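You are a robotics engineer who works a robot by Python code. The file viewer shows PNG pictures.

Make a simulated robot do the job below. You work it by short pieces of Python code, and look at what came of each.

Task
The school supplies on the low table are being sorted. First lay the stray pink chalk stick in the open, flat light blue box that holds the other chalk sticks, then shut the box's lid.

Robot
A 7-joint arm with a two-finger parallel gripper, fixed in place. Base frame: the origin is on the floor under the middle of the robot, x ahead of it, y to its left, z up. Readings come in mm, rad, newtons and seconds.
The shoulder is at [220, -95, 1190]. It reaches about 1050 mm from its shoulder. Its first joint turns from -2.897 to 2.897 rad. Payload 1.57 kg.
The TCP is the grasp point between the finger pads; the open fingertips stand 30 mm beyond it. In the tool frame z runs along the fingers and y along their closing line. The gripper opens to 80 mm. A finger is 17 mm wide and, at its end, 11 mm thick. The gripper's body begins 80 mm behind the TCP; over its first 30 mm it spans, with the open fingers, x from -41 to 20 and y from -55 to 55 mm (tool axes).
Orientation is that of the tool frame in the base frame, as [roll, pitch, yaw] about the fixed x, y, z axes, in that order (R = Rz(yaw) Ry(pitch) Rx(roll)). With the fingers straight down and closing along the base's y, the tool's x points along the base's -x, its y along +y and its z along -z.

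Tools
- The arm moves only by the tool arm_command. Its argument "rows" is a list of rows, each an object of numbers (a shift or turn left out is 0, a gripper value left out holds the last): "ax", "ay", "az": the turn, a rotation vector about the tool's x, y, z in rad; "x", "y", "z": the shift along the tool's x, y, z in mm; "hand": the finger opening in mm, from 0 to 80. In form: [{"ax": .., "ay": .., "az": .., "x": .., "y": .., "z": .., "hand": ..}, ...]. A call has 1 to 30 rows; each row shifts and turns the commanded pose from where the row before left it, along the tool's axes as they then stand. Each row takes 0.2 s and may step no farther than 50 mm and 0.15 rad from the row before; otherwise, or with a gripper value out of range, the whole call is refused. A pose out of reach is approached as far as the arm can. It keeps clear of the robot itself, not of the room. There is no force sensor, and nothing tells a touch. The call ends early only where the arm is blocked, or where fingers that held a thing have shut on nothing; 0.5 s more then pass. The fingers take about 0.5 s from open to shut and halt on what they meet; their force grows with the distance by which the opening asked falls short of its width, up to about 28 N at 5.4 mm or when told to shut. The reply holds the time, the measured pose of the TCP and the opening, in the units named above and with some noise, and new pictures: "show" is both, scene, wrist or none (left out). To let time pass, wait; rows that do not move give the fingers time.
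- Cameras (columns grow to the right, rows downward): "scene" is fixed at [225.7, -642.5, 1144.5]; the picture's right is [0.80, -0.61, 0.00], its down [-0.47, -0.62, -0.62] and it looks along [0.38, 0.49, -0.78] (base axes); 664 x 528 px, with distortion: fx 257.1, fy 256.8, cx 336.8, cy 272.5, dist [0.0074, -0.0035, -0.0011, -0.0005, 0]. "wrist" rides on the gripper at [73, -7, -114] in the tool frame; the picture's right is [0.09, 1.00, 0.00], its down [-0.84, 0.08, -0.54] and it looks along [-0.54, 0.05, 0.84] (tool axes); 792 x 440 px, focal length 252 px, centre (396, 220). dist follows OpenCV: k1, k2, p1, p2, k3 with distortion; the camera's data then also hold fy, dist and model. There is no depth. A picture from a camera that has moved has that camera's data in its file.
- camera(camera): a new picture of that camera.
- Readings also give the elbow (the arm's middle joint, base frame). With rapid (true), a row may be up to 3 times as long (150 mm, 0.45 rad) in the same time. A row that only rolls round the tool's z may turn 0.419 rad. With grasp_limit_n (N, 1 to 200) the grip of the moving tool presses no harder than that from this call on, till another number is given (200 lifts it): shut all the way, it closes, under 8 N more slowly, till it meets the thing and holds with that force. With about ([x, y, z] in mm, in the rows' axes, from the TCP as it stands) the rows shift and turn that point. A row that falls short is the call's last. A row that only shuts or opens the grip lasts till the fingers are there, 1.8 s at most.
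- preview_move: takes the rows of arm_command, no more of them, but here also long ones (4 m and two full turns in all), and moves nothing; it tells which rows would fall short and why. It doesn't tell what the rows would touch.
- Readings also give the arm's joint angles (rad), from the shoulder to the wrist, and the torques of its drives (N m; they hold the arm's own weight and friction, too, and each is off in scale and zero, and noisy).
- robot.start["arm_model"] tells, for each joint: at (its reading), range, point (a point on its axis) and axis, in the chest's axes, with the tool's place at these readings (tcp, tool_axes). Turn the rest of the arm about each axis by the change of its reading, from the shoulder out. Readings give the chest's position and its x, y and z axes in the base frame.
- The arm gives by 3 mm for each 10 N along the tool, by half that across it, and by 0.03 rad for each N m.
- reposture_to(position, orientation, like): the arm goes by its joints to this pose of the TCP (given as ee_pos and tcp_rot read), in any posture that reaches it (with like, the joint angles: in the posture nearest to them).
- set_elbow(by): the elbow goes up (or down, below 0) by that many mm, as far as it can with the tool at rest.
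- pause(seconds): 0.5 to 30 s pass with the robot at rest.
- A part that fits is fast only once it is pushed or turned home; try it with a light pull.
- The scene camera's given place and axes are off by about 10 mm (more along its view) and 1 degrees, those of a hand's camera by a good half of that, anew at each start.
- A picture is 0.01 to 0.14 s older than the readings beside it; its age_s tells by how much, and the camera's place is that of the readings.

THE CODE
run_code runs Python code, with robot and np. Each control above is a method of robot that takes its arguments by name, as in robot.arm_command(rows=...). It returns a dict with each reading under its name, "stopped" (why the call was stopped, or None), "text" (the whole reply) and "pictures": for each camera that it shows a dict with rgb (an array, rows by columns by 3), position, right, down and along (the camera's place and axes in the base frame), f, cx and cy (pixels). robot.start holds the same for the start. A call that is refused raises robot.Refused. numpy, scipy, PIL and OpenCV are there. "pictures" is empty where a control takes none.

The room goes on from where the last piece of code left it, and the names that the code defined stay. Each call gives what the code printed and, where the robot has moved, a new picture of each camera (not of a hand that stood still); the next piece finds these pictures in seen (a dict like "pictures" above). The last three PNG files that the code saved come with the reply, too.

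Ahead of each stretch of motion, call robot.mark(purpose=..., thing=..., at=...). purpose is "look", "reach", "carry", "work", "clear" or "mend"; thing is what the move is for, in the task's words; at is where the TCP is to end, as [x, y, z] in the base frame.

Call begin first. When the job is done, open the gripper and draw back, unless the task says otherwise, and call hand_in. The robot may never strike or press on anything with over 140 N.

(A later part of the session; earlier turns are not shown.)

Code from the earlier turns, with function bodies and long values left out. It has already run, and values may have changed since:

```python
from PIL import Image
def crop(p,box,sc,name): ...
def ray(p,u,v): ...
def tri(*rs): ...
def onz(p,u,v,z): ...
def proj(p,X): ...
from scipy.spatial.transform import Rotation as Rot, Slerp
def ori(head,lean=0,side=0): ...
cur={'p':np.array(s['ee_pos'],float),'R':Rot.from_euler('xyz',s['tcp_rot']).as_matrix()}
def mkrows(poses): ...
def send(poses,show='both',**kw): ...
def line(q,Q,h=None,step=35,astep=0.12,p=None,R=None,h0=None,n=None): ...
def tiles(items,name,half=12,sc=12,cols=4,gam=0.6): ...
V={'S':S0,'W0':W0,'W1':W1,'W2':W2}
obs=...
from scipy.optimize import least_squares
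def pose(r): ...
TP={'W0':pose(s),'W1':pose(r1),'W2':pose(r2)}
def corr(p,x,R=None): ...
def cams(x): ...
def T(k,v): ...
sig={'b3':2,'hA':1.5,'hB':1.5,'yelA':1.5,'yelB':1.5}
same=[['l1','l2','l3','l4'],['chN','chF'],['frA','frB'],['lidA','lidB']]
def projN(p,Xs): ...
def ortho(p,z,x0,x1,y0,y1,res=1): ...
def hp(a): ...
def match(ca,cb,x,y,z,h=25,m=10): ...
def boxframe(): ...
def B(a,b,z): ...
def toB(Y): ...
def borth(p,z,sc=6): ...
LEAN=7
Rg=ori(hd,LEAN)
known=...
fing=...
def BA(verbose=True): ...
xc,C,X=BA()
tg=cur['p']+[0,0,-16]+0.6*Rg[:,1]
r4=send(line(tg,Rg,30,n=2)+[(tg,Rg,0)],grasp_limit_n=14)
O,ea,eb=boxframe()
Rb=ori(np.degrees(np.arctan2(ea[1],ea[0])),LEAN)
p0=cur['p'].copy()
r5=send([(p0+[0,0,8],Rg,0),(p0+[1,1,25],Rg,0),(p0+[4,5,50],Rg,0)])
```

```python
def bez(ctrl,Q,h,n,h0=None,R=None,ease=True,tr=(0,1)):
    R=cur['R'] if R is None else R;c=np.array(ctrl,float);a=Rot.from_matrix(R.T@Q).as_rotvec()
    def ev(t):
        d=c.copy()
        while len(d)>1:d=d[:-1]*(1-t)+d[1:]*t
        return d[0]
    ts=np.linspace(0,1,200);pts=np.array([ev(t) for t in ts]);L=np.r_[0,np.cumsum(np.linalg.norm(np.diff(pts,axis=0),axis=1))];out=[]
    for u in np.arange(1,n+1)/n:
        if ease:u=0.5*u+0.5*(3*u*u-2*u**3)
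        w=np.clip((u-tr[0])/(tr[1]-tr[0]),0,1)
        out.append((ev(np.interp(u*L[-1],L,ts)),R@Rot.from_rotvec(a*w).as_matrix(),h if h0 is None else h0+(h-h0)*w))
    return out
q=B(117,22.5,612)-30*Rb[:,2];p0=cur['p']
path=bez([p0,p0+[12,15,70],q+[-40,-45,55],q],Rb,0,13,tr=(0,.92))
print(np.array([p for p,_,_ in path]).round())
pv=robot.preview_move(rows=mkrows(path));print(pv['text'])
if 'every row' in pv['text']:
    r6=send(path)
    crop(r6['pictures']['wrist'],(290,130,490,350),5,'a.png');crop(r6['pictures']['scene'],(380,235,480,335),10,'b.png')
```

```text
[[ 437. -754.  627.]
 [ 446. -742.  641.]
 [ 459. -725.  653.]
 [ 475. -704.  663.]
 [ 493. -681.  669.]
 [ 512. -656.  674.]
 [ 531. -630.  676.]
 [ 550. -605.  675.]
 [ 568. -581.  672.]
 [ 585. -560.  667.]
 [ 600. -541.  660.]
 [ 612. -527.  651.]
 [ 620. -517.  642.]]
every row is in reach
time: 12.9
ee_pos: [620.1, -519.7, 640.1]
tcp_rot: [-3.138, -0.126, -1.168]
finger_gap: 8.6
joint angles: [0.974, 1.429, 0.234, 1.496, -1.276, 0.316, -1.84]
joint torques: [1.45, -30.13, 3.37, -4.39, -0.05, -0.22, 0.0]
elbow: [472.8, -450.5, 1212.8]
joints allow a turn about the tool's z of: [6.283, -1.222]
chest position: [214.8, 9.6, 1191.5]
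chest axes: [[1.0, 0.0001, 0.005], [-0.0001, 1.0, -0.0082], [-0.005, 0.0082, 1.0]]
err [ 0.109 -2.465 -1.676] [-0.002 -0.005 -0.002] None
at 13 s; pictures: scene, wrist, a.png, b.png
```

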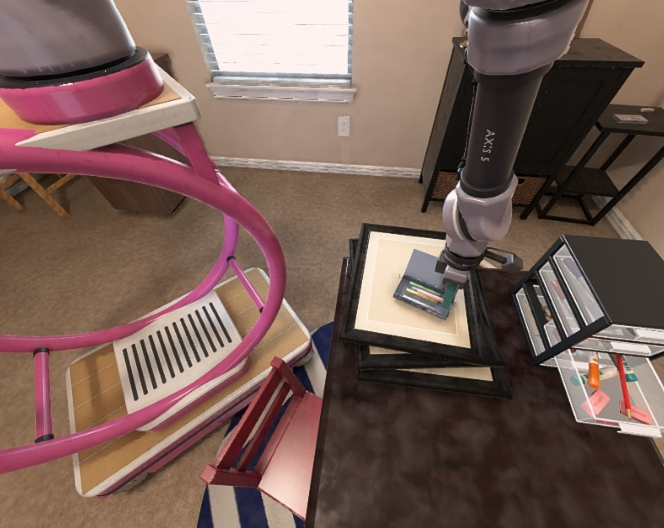

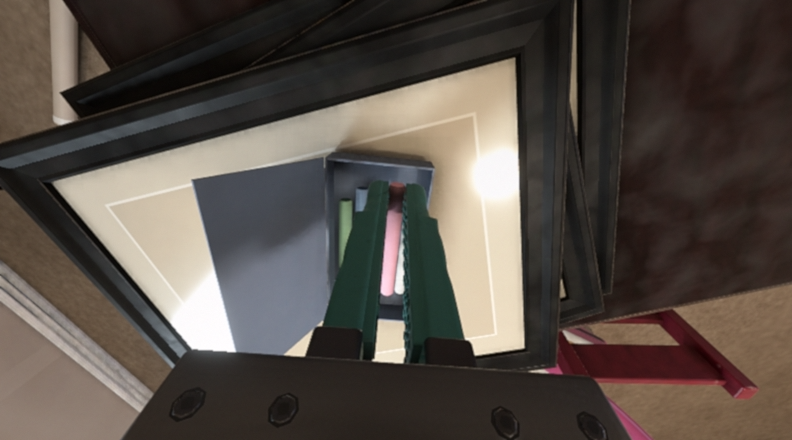

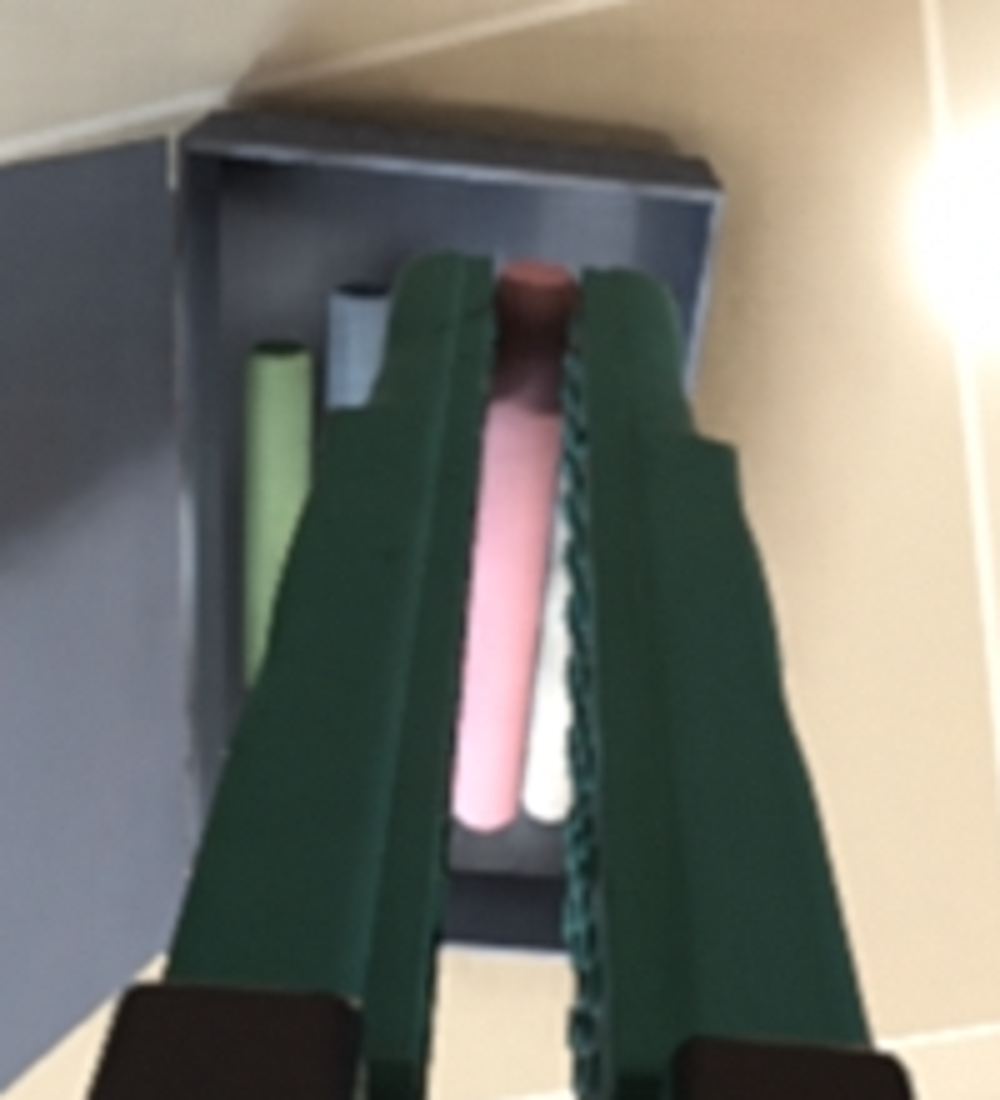

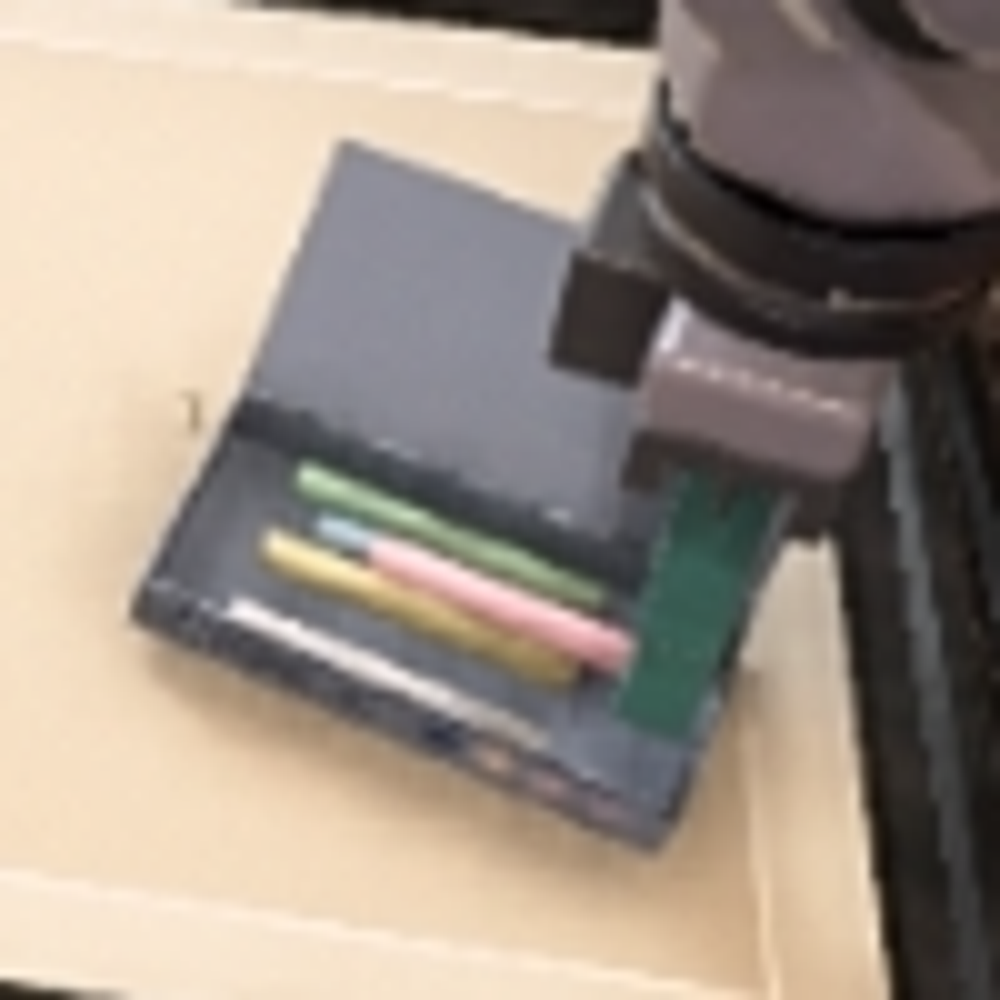

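```python
S6,W6=seen['scene'],seen['wrist'];V['W6']=W6;TP['W6']=pose(r6);C['W6']=corr(W6,xc[6:12],TP['W6'][1])
new={'frB':(434.6,168.3),'hB':(326,158.5),'lidB':(192,180.5),'l3':(474.5,114),'l4':(495.5,334.5),'l2':(106.5,205.5),'m3':(516,57),'m2':(51,182),'m4':(524.5,349)}
for k,uv in new.items():print(k,proj(C['W6'],X[k])-uv)
tiles([(W6,*uv,k) for k,uv in new.items()],'a.png',gam=1)
```

```text
frB [-2.017  0.046]
hB [ 0.916 -0.393]
lidB [-2.772 -2.359]
l3 [-0.874 -0.174]
l4 [-0.135 -1.426]
l2 [-0.885 -0.394]
m3 [-1.136 -1.534]
m2 [-4.185 -1.375]
m4 [-0.797 -2.312]
at 13 s; pictures: a.png
```

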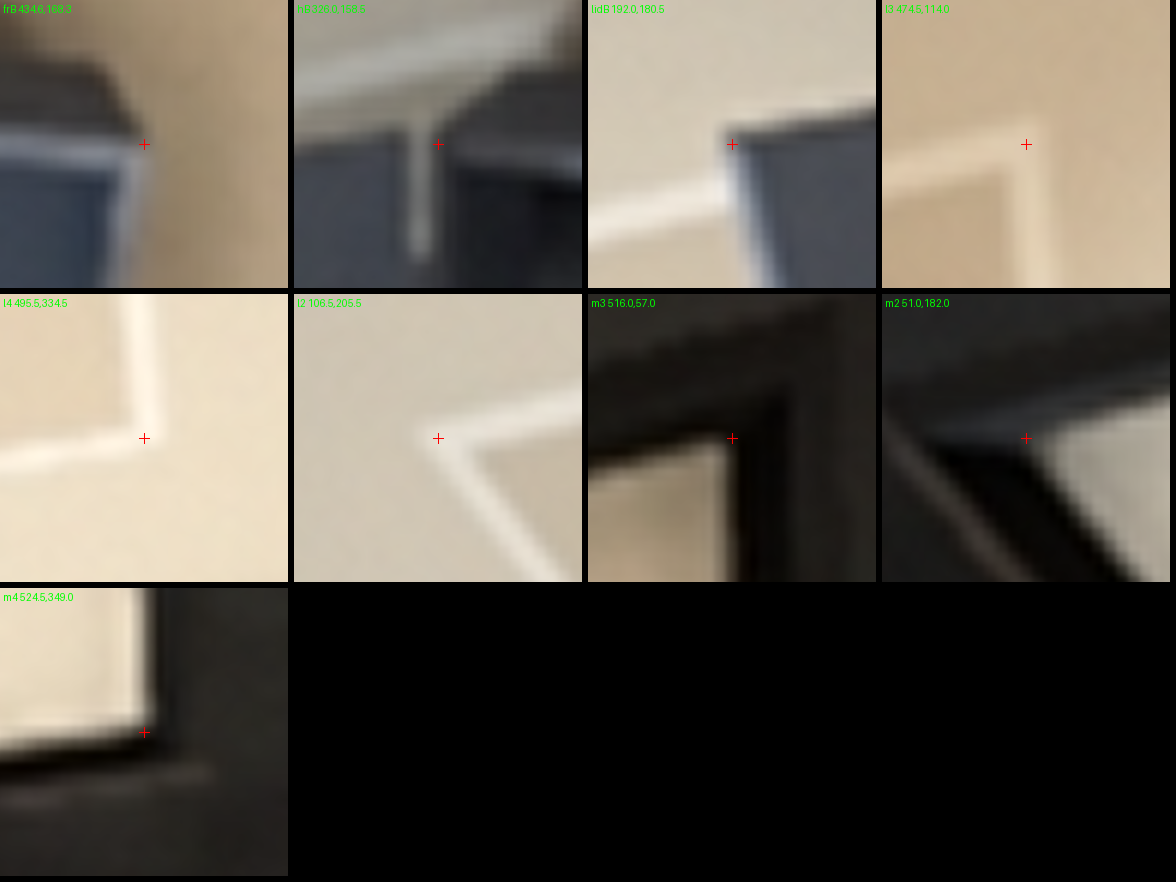

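```python
for k,uv in {'frB':(435,168.3),'hB':(326,158.0),'lidB':(191.3,180),'l3':(474.2,113.2),'l4':(496,334),'l2':(105.7,205.5)}.items():obs[k]['W6']=uv
obs['chF'].pop('W2')
obs['frBbot']={'S':(445.8,320.6),'W6':(431.3,161.8)}
obs['grB']={'S':(440.3,294.8),'W6':(346.2,199.6),'W0':(153.6,112.3)};sig['grB']=1.2
obs['whA']={'S':(402.8,295.8),'W6':(399.3,292),'W0':(173,58.6)};sig['whA']=1.2
known.append(('S',T('W6',[0,14.5,29]),(445.6,307.8),1.0))
xc,C,X=BA();O,ea,eb=boxframe();print(O,ea)
for k in ['frA','frB','hA','hB','lidA','lidB','frBbot','frAbot','grB','whA','yelA','yelB']:print(k,toB(X[k]))
print('tip',toB(T('W6',[0,0,30])))
# held chalk ends: intersect rays with tool y=0 / level
for uv in [(397.5,184.3),(387.3,292)]:print('chalk',toB(onz(C['W6'],*uv,T('W6',[0,0,30])[2]+3.7)))
print('near end',toB(tri(ray(C['W6'],387.3,292),ray(C['S'],417.3,290.3))[0]))
for uv in [(388.6,181.5),(406.5,184),(370,187),(424.5,191)]:print('f',toB(onz(C['W6'],*uv,T('W6',[8,0,30])[2])))
Image.fromarray(np.vstack([borth(C['W6'],X['l3'][2]+7),borth(C['W6'],X['frB'][2])])).save('a.png')
```

```text
[  8.371  18.661 -10.738   0.003   0.016   0.007  -4.529   1.912   7.865
   0.017   0.004  -0.002   1.528   0.109   0.468] [2.961 3.213 2.373 0.004 0.005 0.003 1.219 0.533 1.841 0.002 0.004 0.003
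 1.142 0.97  0.435] 24.49880686869463
[[-0.018 -0.022  0.031  0.    -0.    -0.001]
 [ 0.311  0.069 -0.061 -0.     0.001 -0.   ]
 [-0.373 -0.456  0.058  0.    -0.001  0.003]
 [ 0.26   0.317 -0.072  0.001  0.001 -0.001]
 [-0.085 -0.099  0.107  0.     0.     0.   ]]
m1 [ 670.5 -203.4  577.5] [1.7 1.2 3.3] [('S', [0.5, -0.1]), ('W0', [0.1, -0.2])]
m2 [ 847.3 -397.7  575.7] [2.1 1.5 2.9] [('S', [-0.0, 0.0]), ('W0', [-0.0, 0.0])]
m3 [ 595.9 -622.9  575.9] [0.8 1.1 2.3] [('S', [-0.0, 0.2]), ('W0', [-0.1, 0.2]), ('W1', [0.1, 0.0])]
m4 [ 421.  -428.8  574. ] [1.  1.7 3.6] [('S', [-0.0, -0.1]), ('W1', [-0.0, -0.0])]
l3 [ 598.8 -585.2  575.7] [0.6 0.9 2. ] [('S', [0.3, 0.3]), ('W0', [0.1, 0.4]), ('W1', [-0.1, -0.1]), ('W6', [0.2, 0.2])]
l4 [ 460.3 -431.3  575.7] [1. 1. 2.] [('S', [0.2, -0.5]), ('W1', [0.3, -0.0]), ('W6', [0.0, -0.2])]
lidA [ 652.4 -380.1  656.8] [0.8 0.8 1.9] [('S', [-0.0, -0.4]), ('W0', [-0.1, -0.1]), ('W1', [-0.0, 0.1])]
frA [ 554.4 -422.1  594.4] [0.8 0.8 2. ] [('S', [0.1, 0.2]), ('W0', [0.1, 0.2]), ('W1', [0.2, -0.2])]
chN [ 458.2 -705.   536.6] [0.8 1.2 2.3] [('S', [-0.4, 0.1]), ('W2', [-0.4, -0.0]), ('W3', [0.2, 0.0])]
chF [ 425.4 -778.1  536.3] [0.8 1.  2.4] [('S', [0.2, 0.2]), ('W3', [0.0, 0.1])]
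lidB [ 704.5 -503.8  657.5] [0.8 1.  1.9] [('S', [0.2, 0.1]), ('W0', [0.3, -0.6]), ('W6', [-0.0, -0.0])]
frB [ 606.6 -544.9  593.9] [0.7 0.9 2. ] [('S', [0.3, -0.1]), ('W0', [-0.3, -0.8]), ('W6', [-0.4, 0.0])]
hA [ 618.4 -397.   592.5] [2.1 2.9 4.5] [('S', [0.2, -0.1]), ('W0', [0.1, -0.1])]
hB [ 670.  -517.9  594.4] [1.  1.2 2.7] [('S', [0.5, -0.4]), ('W0', [0.2, 0.4]), ('W6', [0.3, 0.1])]
frAbot [ 554.4 -421.7  575.7] [0.9 1.4 2.4] [('S', [-0.3, 0.1]), ('W0', [-0.1, 0.1])]
yelA [ 595.9 -429.1  581.9] [1.9 2.9 4.3] [('S', [0.1, -0.0]), ('W0', [0.0, -0.1])]
yelB [ 625.7 -502.6  584.4] [2.  3.1 4. ] [('S', [-0.3, 0.2]), ('W0', [-0.1, 0.2])]
l1 [ 668.9 -242.9  575.6] [1.3 1.1 2. ] [('S', [0.1, -0.1]), ('W0', [0.0, -0.1])]
l2 [ 808.5 -396.7  575.7] [1.2 1.1 2. ] [('S', [-0.3, 0.1]), ('W0', [-0.1, 0.4]), ('W6', [0.0, -0.0])]
t0 [ 540.2 -818.6  532.4] [1.  1.  2.2] [('S', [-0.0, -0.1]), ('W2', [-0.1, 0.2]), ('W3', [0.1, -0.2])]
bm [ 592.9 -696.8  543.2] [1.  0.9 2.1] [('S', [-0.2, -0.2]), ('W1', [-0.4, 0.1]), ('W3', [0.2, -0.1])]
frBbot [ 606.9 -545.3  576.6] [0.8 0.9 2.8] [('S', [-0.2, -0.2]), ('W6', [0.0, -0.1])]
grB [ 647.8 -493.3  583.2] [0.9 1.1 2.4] [('S', [-0.1, 0.7]), ('W6', [0.1, 0.2]), ('W0', [-0.0, 0.6])]
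whA [ 573.1 -437.1  583.2] [1.1 1.2 2.3] [('S', [0.2, -0.0]), ('W6', [-0.1, -0.0]), ('W0', [0.0, -0.2])]
S [-0.334  0.366]
S [-0.07   0.363]
S [ 0.957 -0.185]
S [-0.616  0.102]
[ 554.431 -422.121    0.   ] [ 0.389 -0.921  0.   ]
frA [  0.      0.    594.363]
frB [133.41    0.253 593.869]
hA [  1.792  68.683 592.5  ]
hB [133.19   69.151 594.447]
lidA [ -0.51  106.635 656.779]
lidB [133.688 106.383 657.498]
frBbot [133.847   0.365 576.572]
frAbot [ -0.37    0.115 575.717]
grB [101.926  58.241 583.221]
whA [ 21.047  11.324 583.248]
yelA [ 22.604  35.451 581.884]
yelB [101.858  34.261 584.362]
tip [119.219  22.597 610.338]
chalk [126.69   23.449 614.038]
chalk [ 46.97   22.682 614.038]
near end [ 47.181  22.373 613.713]
f [127.025  28.717 611.343]
f [126.569  18.131 611.343]
f [122.586  39.365 611.343]
f [123.359   6.998 611.343]
at 13 s; pictures: a.png
```

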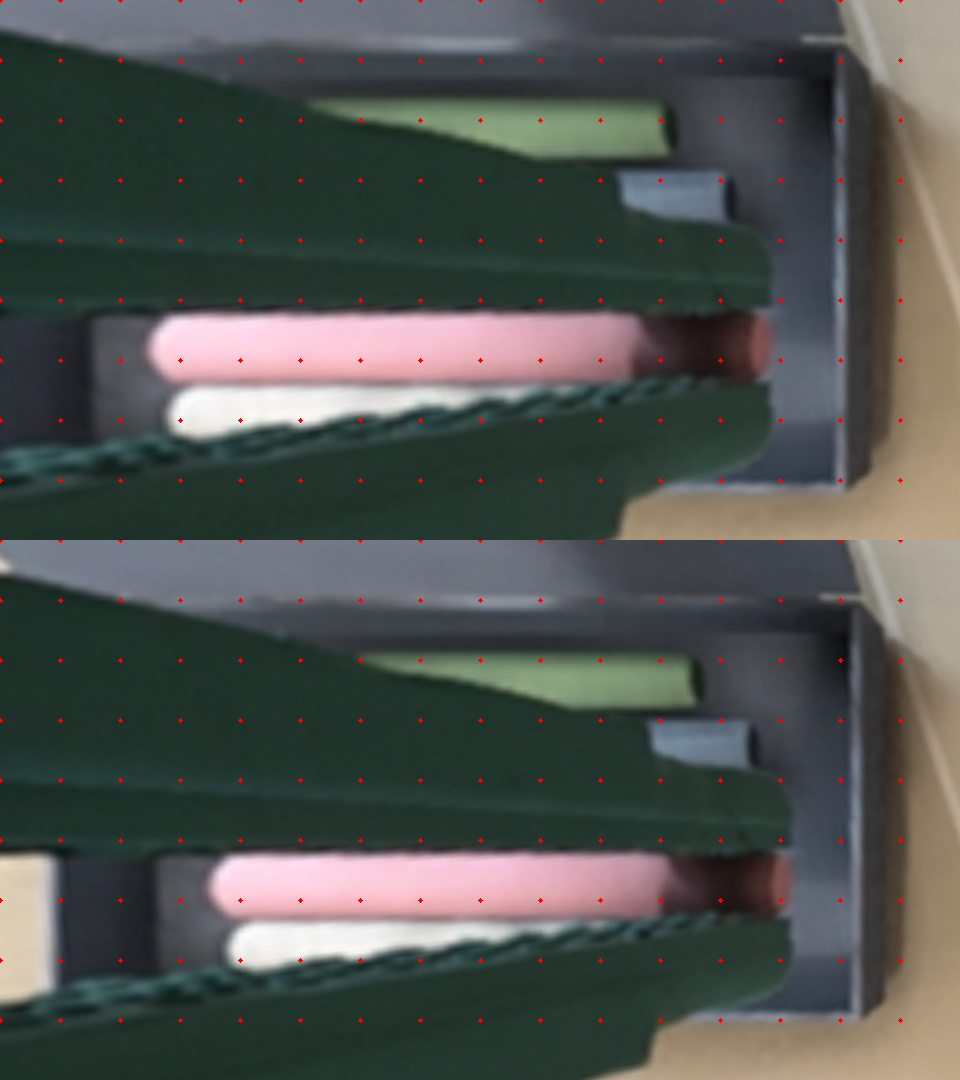

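```python
p0=cur['p'].copy();q=p0+[0,0,-29]-0.5*ea
robot.mark(purpose='carry',thing='pink chalk stick',at=q.tolist())
r7=send([(p0+(q-p0)*t,Rb,0) for t in (.3,.6,.85,1)])
crop(r7['pictures']['wrist'],(290,130,490,350),5,'a.png');crop(r7['pictures']['scene'],(380,235,480,335),10,'b.png')
TP['W7']=pose(r7);print(toB(T('W7',[0,0,30])))
```

```text
time: 14.0
ee_pos: [621.1, -519.4, 610.8]
tcp_rot: [-3.138, -0.126, -1.168]
finger_gap: 8.6
joint angles: [0.967, 1.492, 0.225, 1.436, -1.276, 0.305, -1.84]
joint torques: [1.37, -31.06, 2.69, -4.19, -0.23, -0.26, 0.05]
elbow: [475.3, -450.9, 1184.9]
joints allow a turn about the tool's z of: [6.283, -1.222]
chest position: [214.9, 9.6, 1191.5]
chest axes: [[1.0, 0.0, 0.005], [0.0, 1.0, -0.0082], [-0.005, 0.0082, 1.0]]
err [ 1.303 -2.625 -1.976] [-0.002 -0.005 -0.002] None
[119.333  23.635 581.038]
at 14 s; pictures: scene, wrist, a.png, b.png
```

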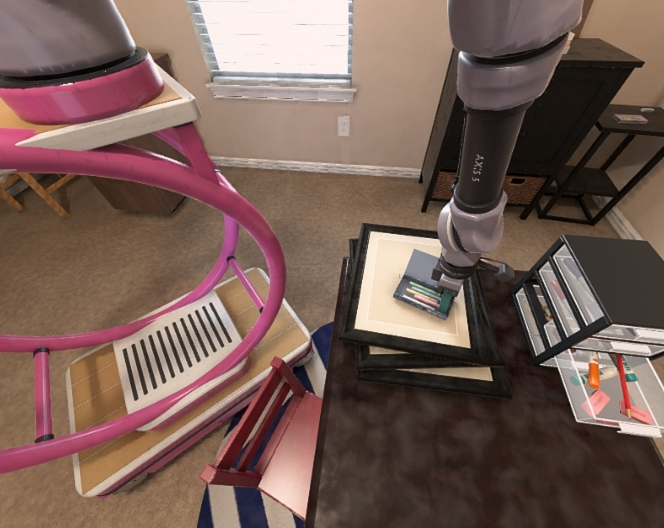

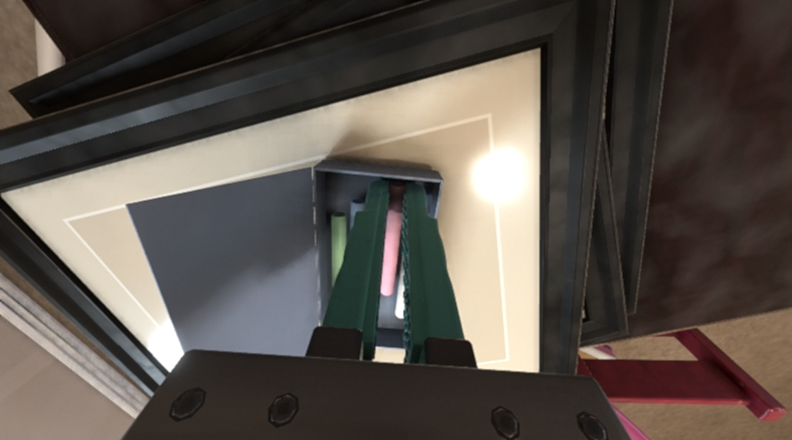

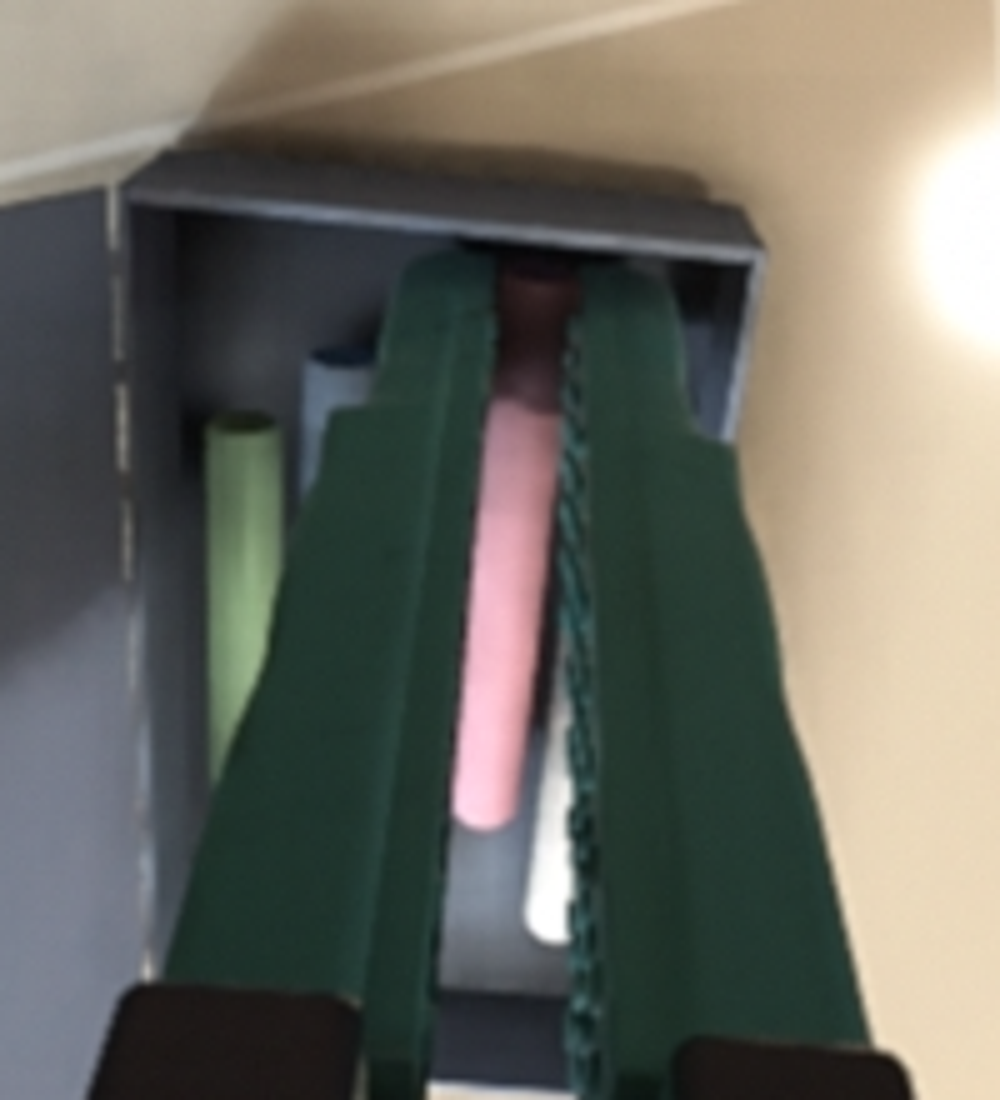

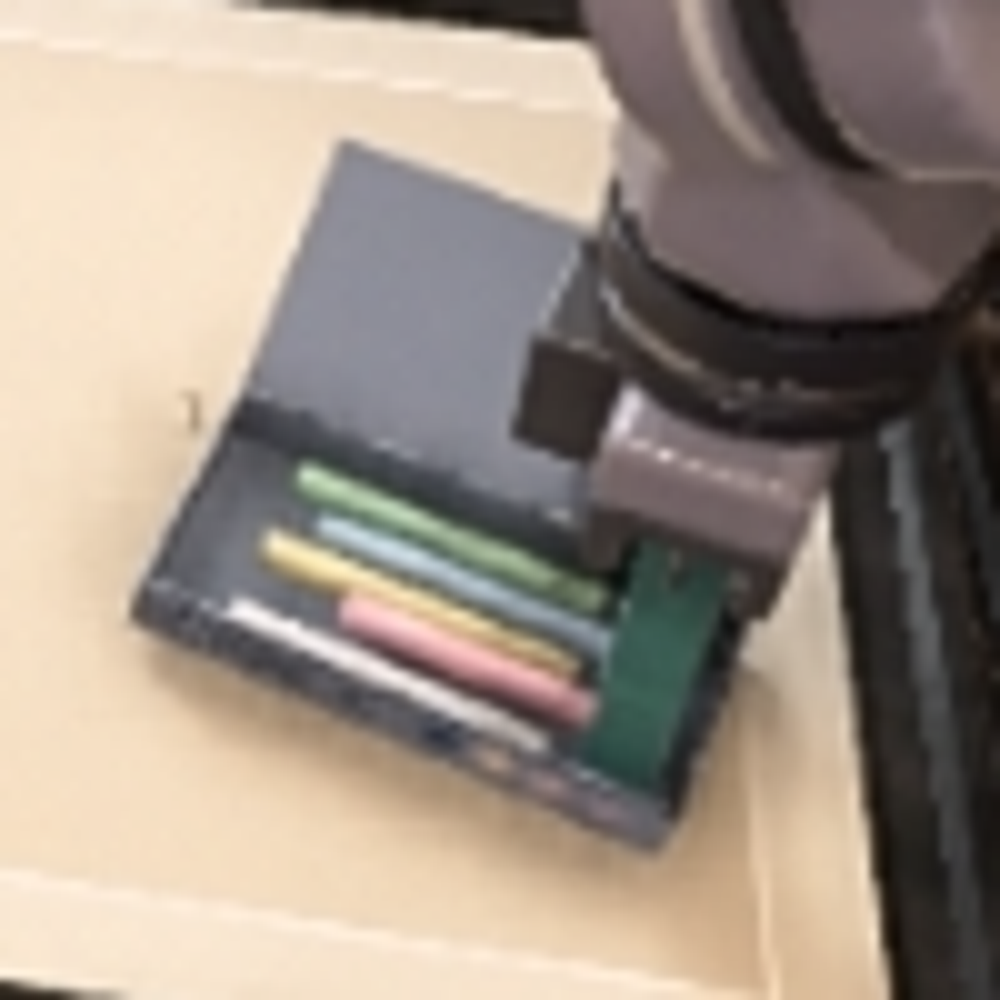

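```python
p0=cur['p'].copy();q=p0+[0,0,-1.2]-0.4*eb
up=q+[0,0,50]-6*ea
robot.mark(purpose='clear',thing='pink chalk stick',at=up.tolist())
r8=send([(q,Rb,0),(q,Rb,14),(q+[0,0,8]-.5*ea,Rb,14),(q+[0,0,25]-2*ea,Rb,14),(up,Rb,14)])
crop(r8['pictures']['wrist'],(290,130,490,350),5,'a.png');crop(r8['pictures']['scene'],(380,235,480,335),10,'b.png')
```

```text
time: 15.8
ee_pos: [617.8, -513.2, 661.1]
tcp_rot: [-3.141, -0.124, -1.17]
finger_gap: 14.4
joint angles: [0.963, 1.375, 0.22, 1.557, -1.269, 0.3, -1.813]
joint torques: [2.84, -29.88, 3.27, -4.57, -0.04, -0.15, -0.06]
elbow: [476.0, -444.8, 1237.4]
joints allow a turn about the tool's z of: [6.283, -1.222]
chest position: [214.8, 9.6, 1191.5]
chest axes: [[1.0, 0.0, 0.005], [0.0, 1.0, -0.0082], [-0.005, 0.0082, 1.0]]
err [ 0.709 -1.796 -0.476] [-0.001 -0.001 -0.004] None
at 16 s; pictures: scene, wrist, a.png, b.png
```

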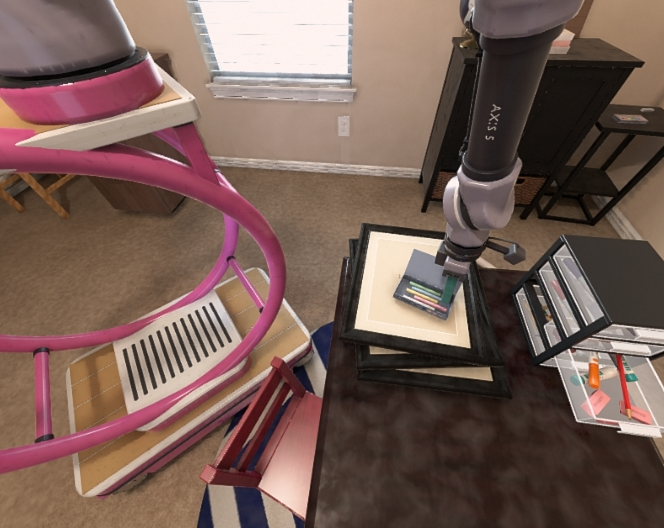

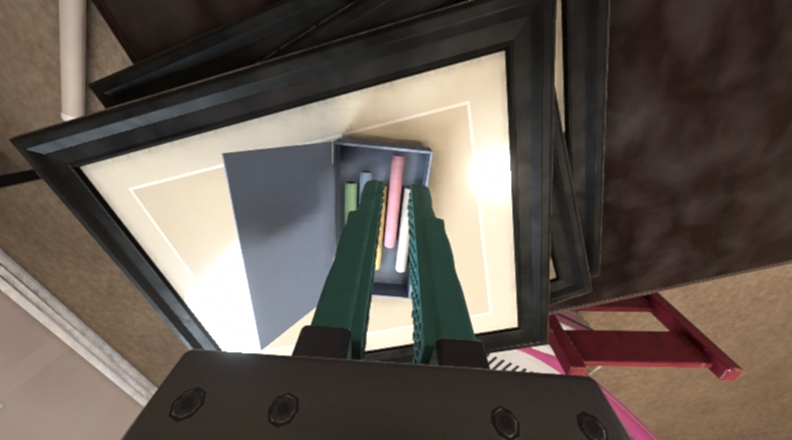

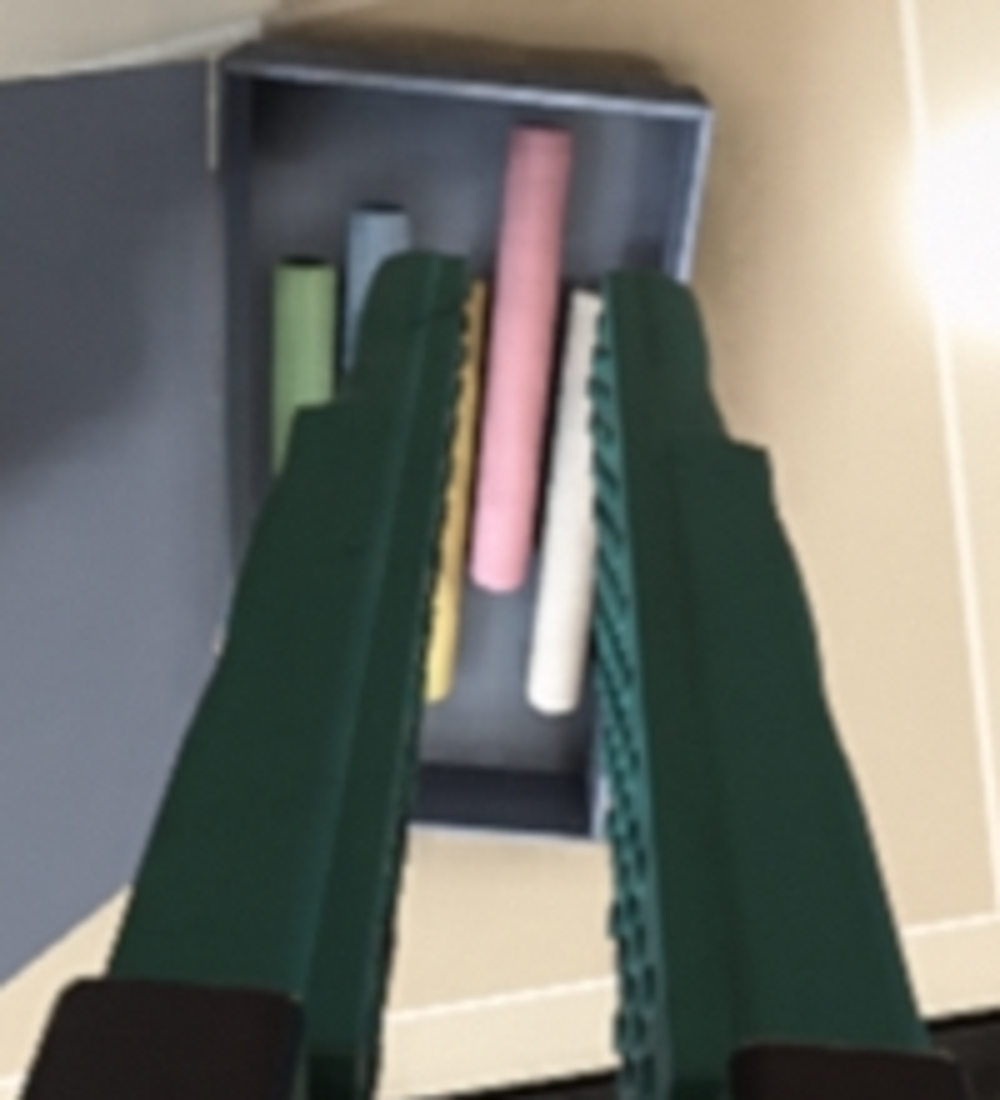

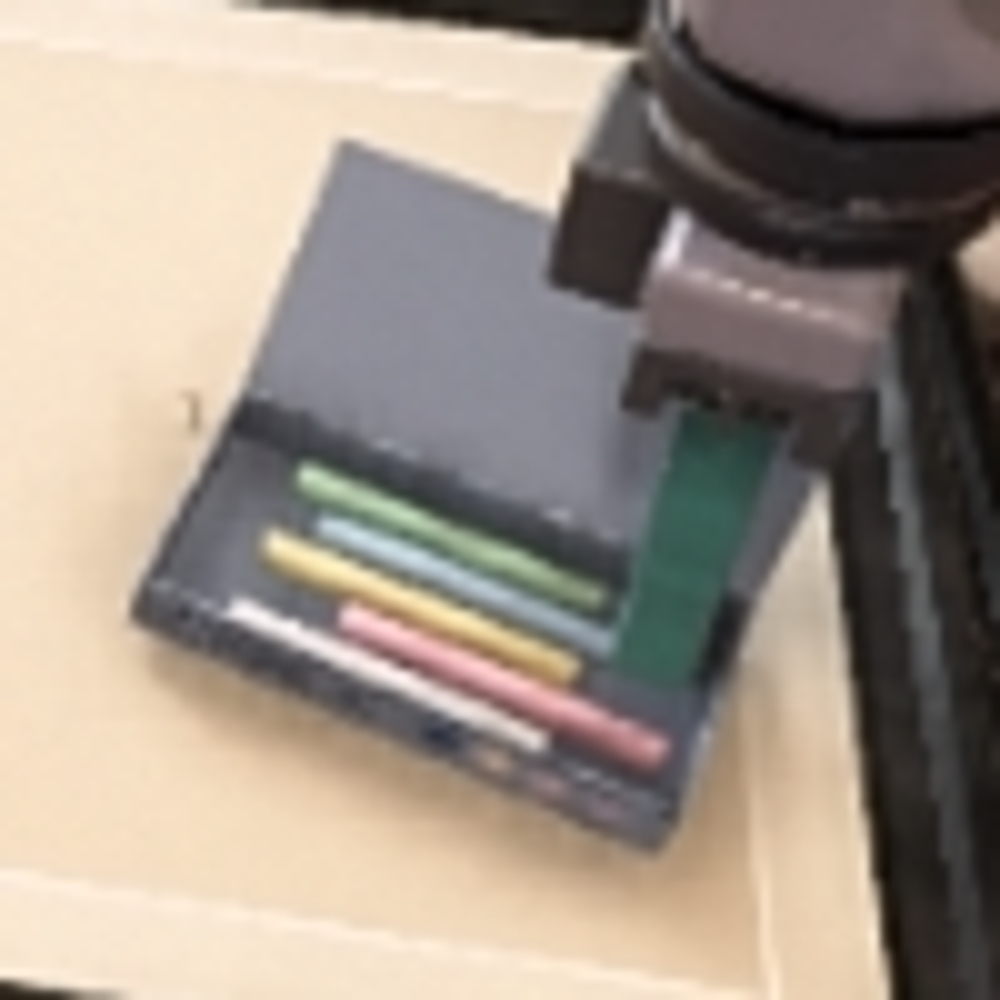

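```python
def tipB(a,b,z):return B(a,b,z)-30*Rb[:,2]
wp=[(107,34,650),(99,54,667),(90,80,676),(81,106,677),(74,126,673),(69,135,661),(67,135,647)]
path=[(tipB(*w),Rb,14) for w in wp]
pv=robot.preview_move(rows=mkrows(path));print(pv['text'])
if 'every row' in pv['text']:
    robot.mark(purpose='reach',thing="box's lid",at=path[-1][0].tolist())
    r9=send(path);TP['W9']=pose(r9);print(toB(T('W9',[0,0,30])))
```

```text
every row is in reach
time: 17.6
ee_pos: [703.8, -429.2, 677.0]
tcp_rot: [-3.141, -0.124, -1.168]
finger_gap: 14.4
joint angles: [0.771, 1.358, 0.25, 1.539, -1.222, 0.375, -1.709]
joint torques: [1.83, -30.83, 3.13, -4.08, -0.23, -0.3, 0.03]
elbow: [536.7, -392.1, 1243.5]
joints allow a turn about the tool's z of: [6.283, -1.396]
chest position: [213.9, 10.5, 1192.1]
chest axes: [[1.0, 0.0001, 0.0049], [0.0, 1.0, -0.0085], [-0.0049, 0.0085, 1.0]]
err [ 0.374 -1.309  0.224] [-0.001 -0.001 -0.002] None
[ 68.405 134.845 647.23 ]
at 18 s; pictures: scene, wrist
```

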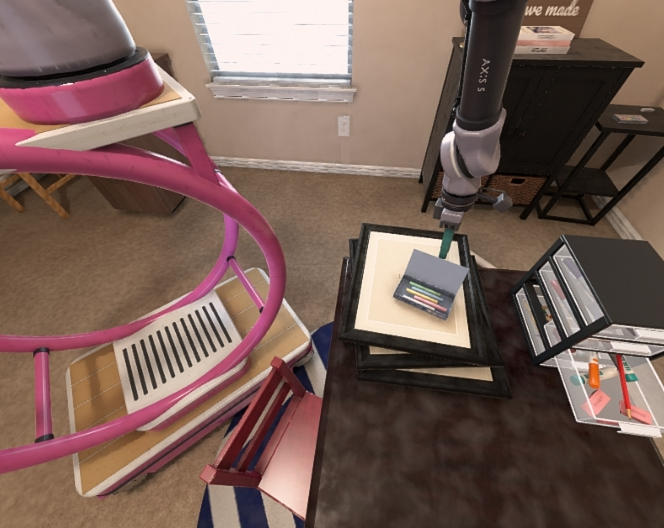

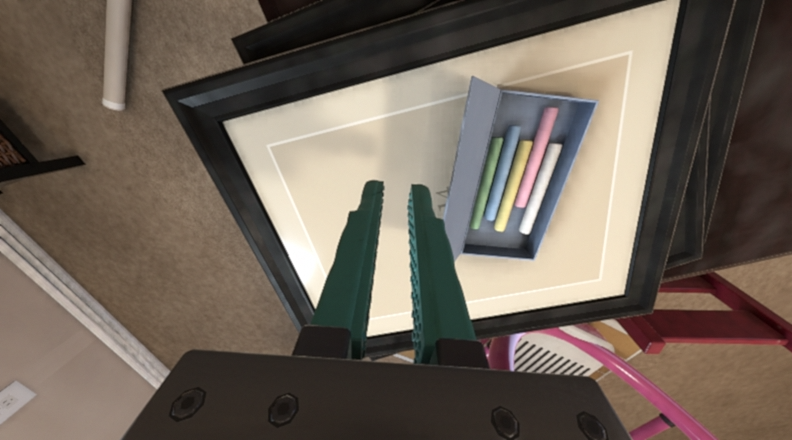

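```python
def arc(th,r=52):
    t=np.radians(th);return (67,69.5-r*np.cos(t)+1.5*np.sin(t)+18,594.5+r*np.sin(t)+1.5*np.cos(t)+.5)
wp=[(67,125,647),(67,115,647),(67,103,647),arc(90),arc(78),arc(66)]
path=[(tipB(*w),Rb,14) for w in wp]
robot.mark(purpose='work',thing="box's lid",at=tipB(*arc(0)).tolist())
r10=send(path);TP['W10']=pose(r10);print(toB(T('W10',[0,0,30])))
crop(r10['pictures']['scene'],(380,235,480,335),10,'b.png')
```

```text
time: 19.8
ee_pos: [644.1, -458.1, 673.2]
tcp_rot: [-3.141, -0.124, -1.17]
finger_gap: 14.4
joint angles: [0.812, 1.328, 0.154, 1.644, -1.306, 0.234, -1.583]
joint torques: [2.53, -29.03, 2.12, -3.8, -0.03, -0.14, -0.07]
elbow: [522.8, -401.6, 1254.7]
joints allow a turn about the tool's z of: [6.283, -1.571]
chest position: [213.9, 10.4, 1192.1]
chest axes: [[1.0, 0.0, 0.0049], [0.0, 1.0, -0.0084], [-0.0049, 0.0084, 1.0]]
err [ 2.641 -4.005  0.309] [-0.001 -0.001 -0.004] None
[ 71.772  68.596 643.43 ]
at 20 s; pictures: scene, wrist, b.png
```

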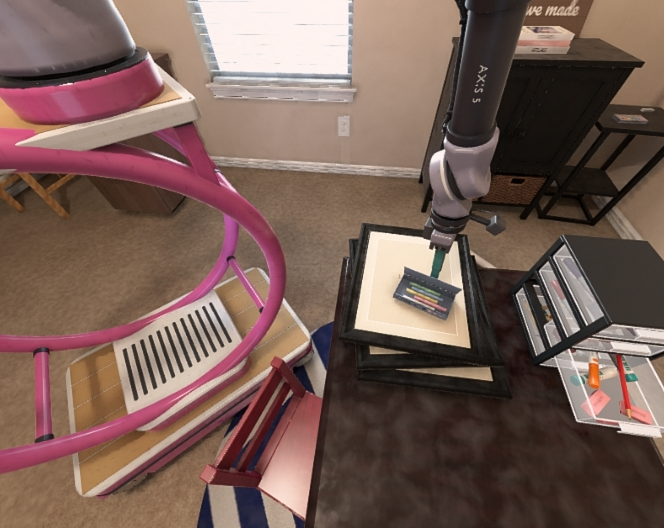

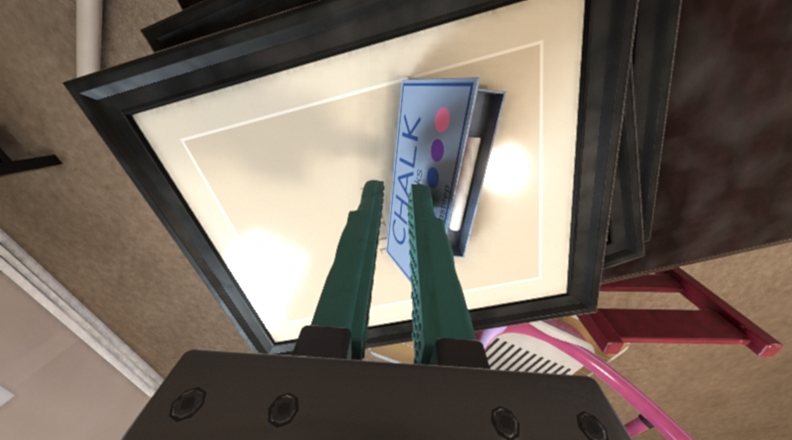

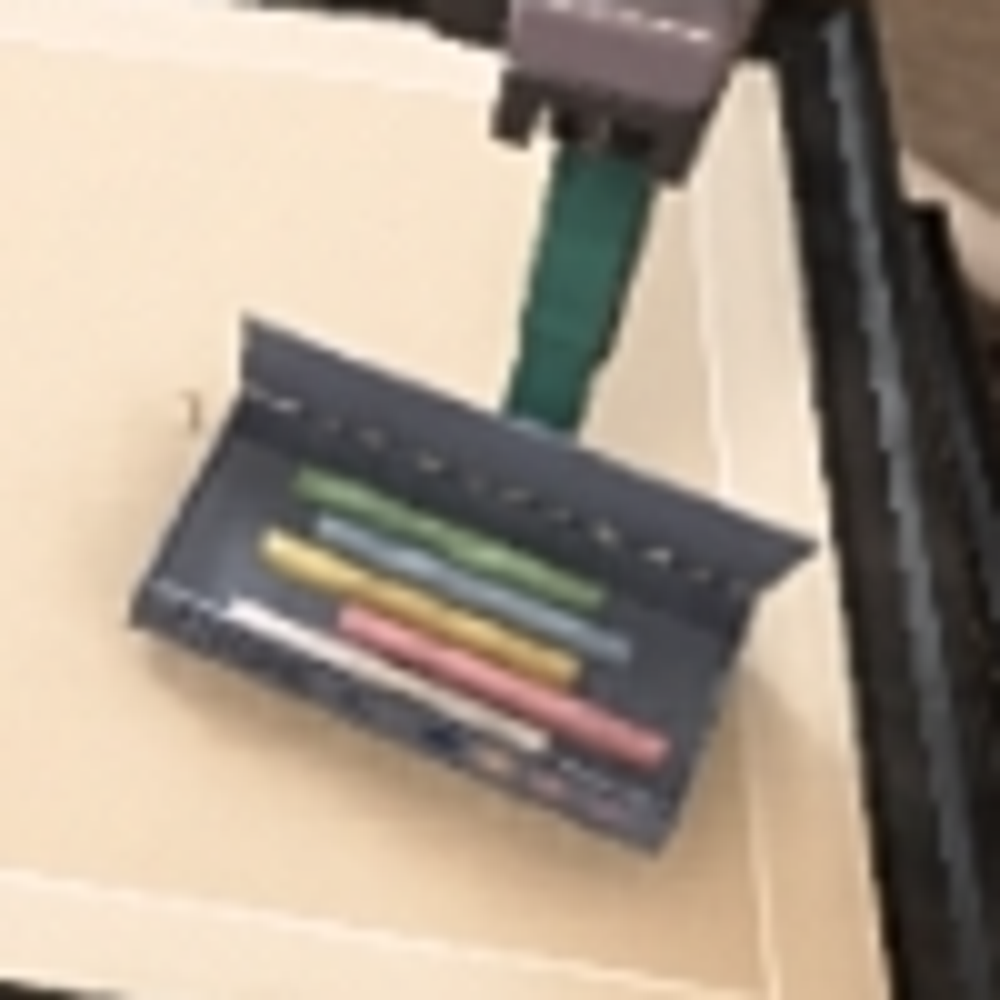

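```python
wp=[arc(t,54) for t in (56,44,32,21,11,4)]+[np.array(arc(0,54))-[0,0,.7]]
path=[(tipB(*w),Rb,14) for w in wp]
robot.mark(purpose='work',thing="box's lid",at=path[-1][0].tolist())
r11=send(path);TP['W11']=pose(r11);print(toB(T('W11',[0,0,30])))
crop(r11['pictures']['wrist'],(290,80,510,320),5,'a.png');crop(r11['pictures']['scene'],(380,235,480,335),10,'b.png')
```

```text
time: 21.4
ee_pos: [613.1, -469.7, 627.6]
tcp_rot: [-3.139, -0.13, -1.168]
finger_gap: 14.4
joint angles: [0.759, 1.41, 0.017, 1.606, -1.349, 0.073, -1.424]
joint torques: [4.8, -25.86, -1.42, -3.49, -0.08, 0.02, -0.04]
elbow: [537.7, -396.7, 1222.7]
joints allow a turn about the tool's z of: [6.283, -3.142]
chest position: [213.7, 10.8, 1192.1]
chest axes: [[1.0, -0.0001, 0.0051], [0.0002, 1.0, -0.0088], [-0.0051, 0.0088, 0.9999]]
err [ 3.159 -2.277  2.024] [-0.006 -0.005 -0.002] None
[ 70.56   35.594 597.853]
at 21 s; pictures: scene, wrist, a.png, b.png
```

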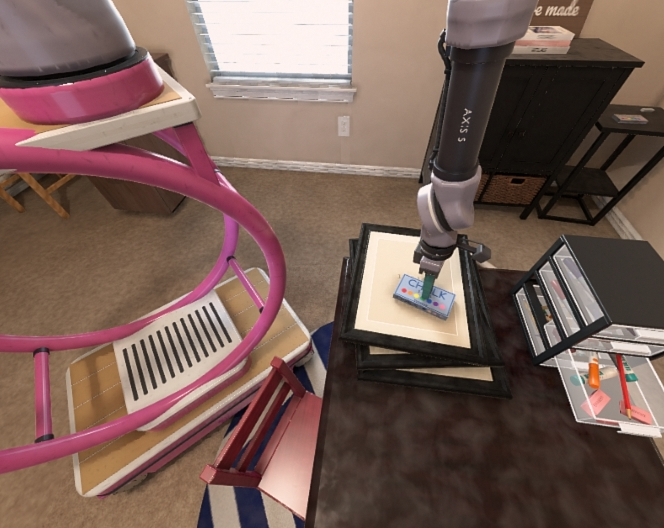

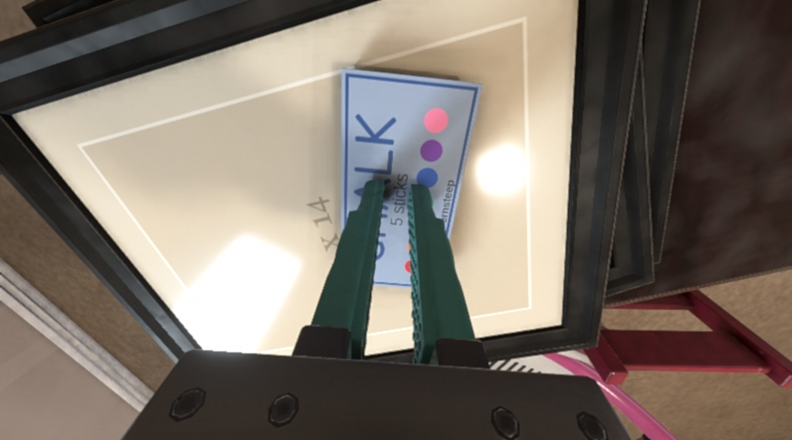

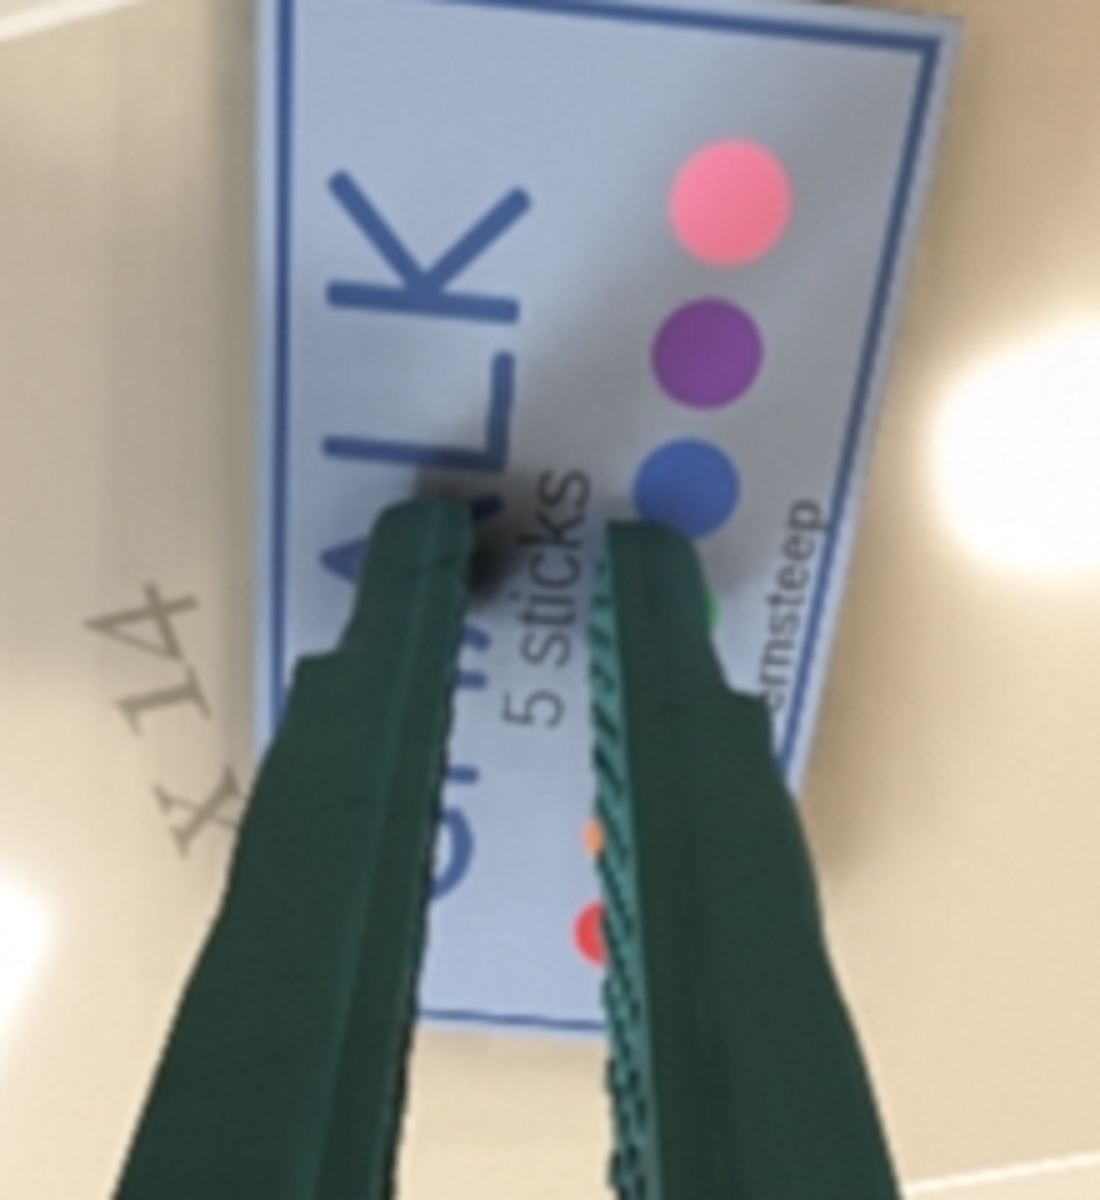

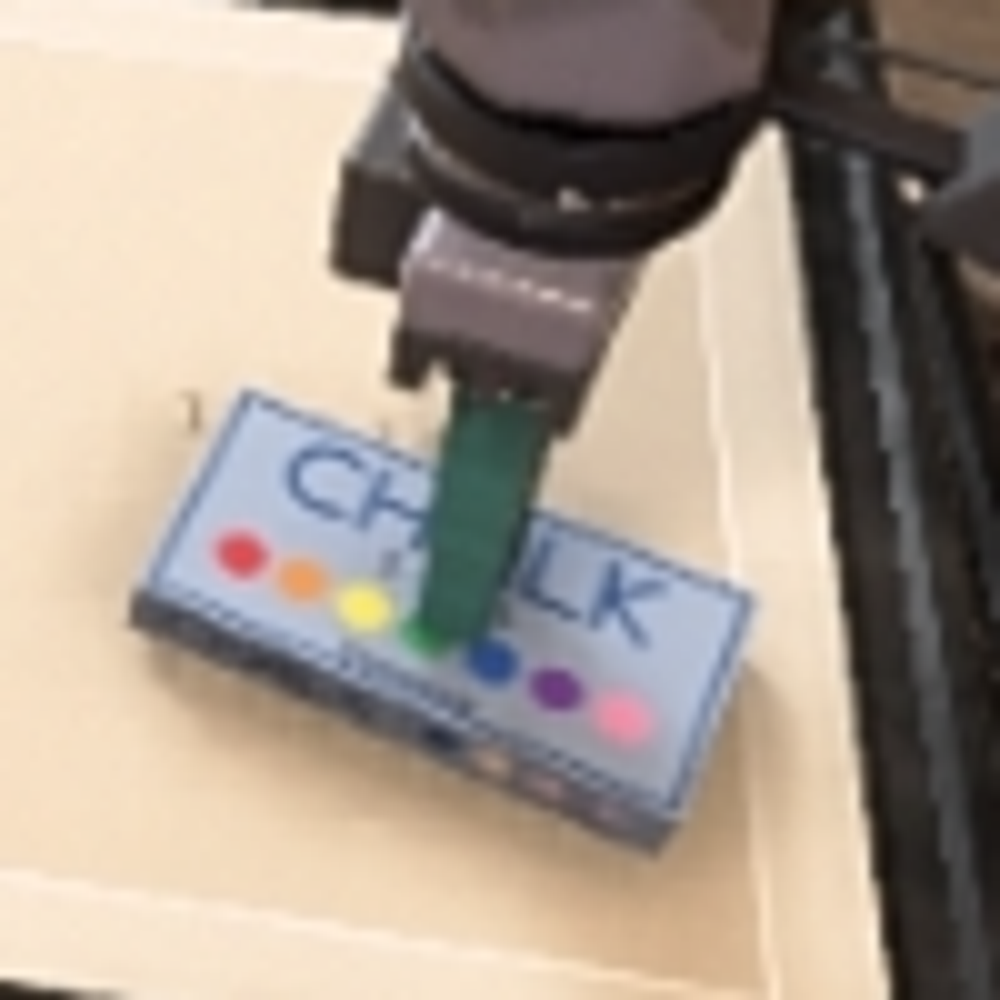

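```python
W11=seen['wrist'];c=corr(W11,xc[6:12],TP['W11'][1])
for a,b in [((482.5,83.3),(448.2,316.8)),((341,67.5),(455.8,294.5))]:
    Y,e=tri(ray(c,*a),ray(C['S'],*b));print(toB(Y),e)
crop(W11,(325,45,500,110),7,'a.png')
```

```text
[133.796  -1.804 597.82 ] [0.1, 0.1]
[133.615  69.625 596.332] [0.4, 0.4]
at 21 s; pictures: a.png
```

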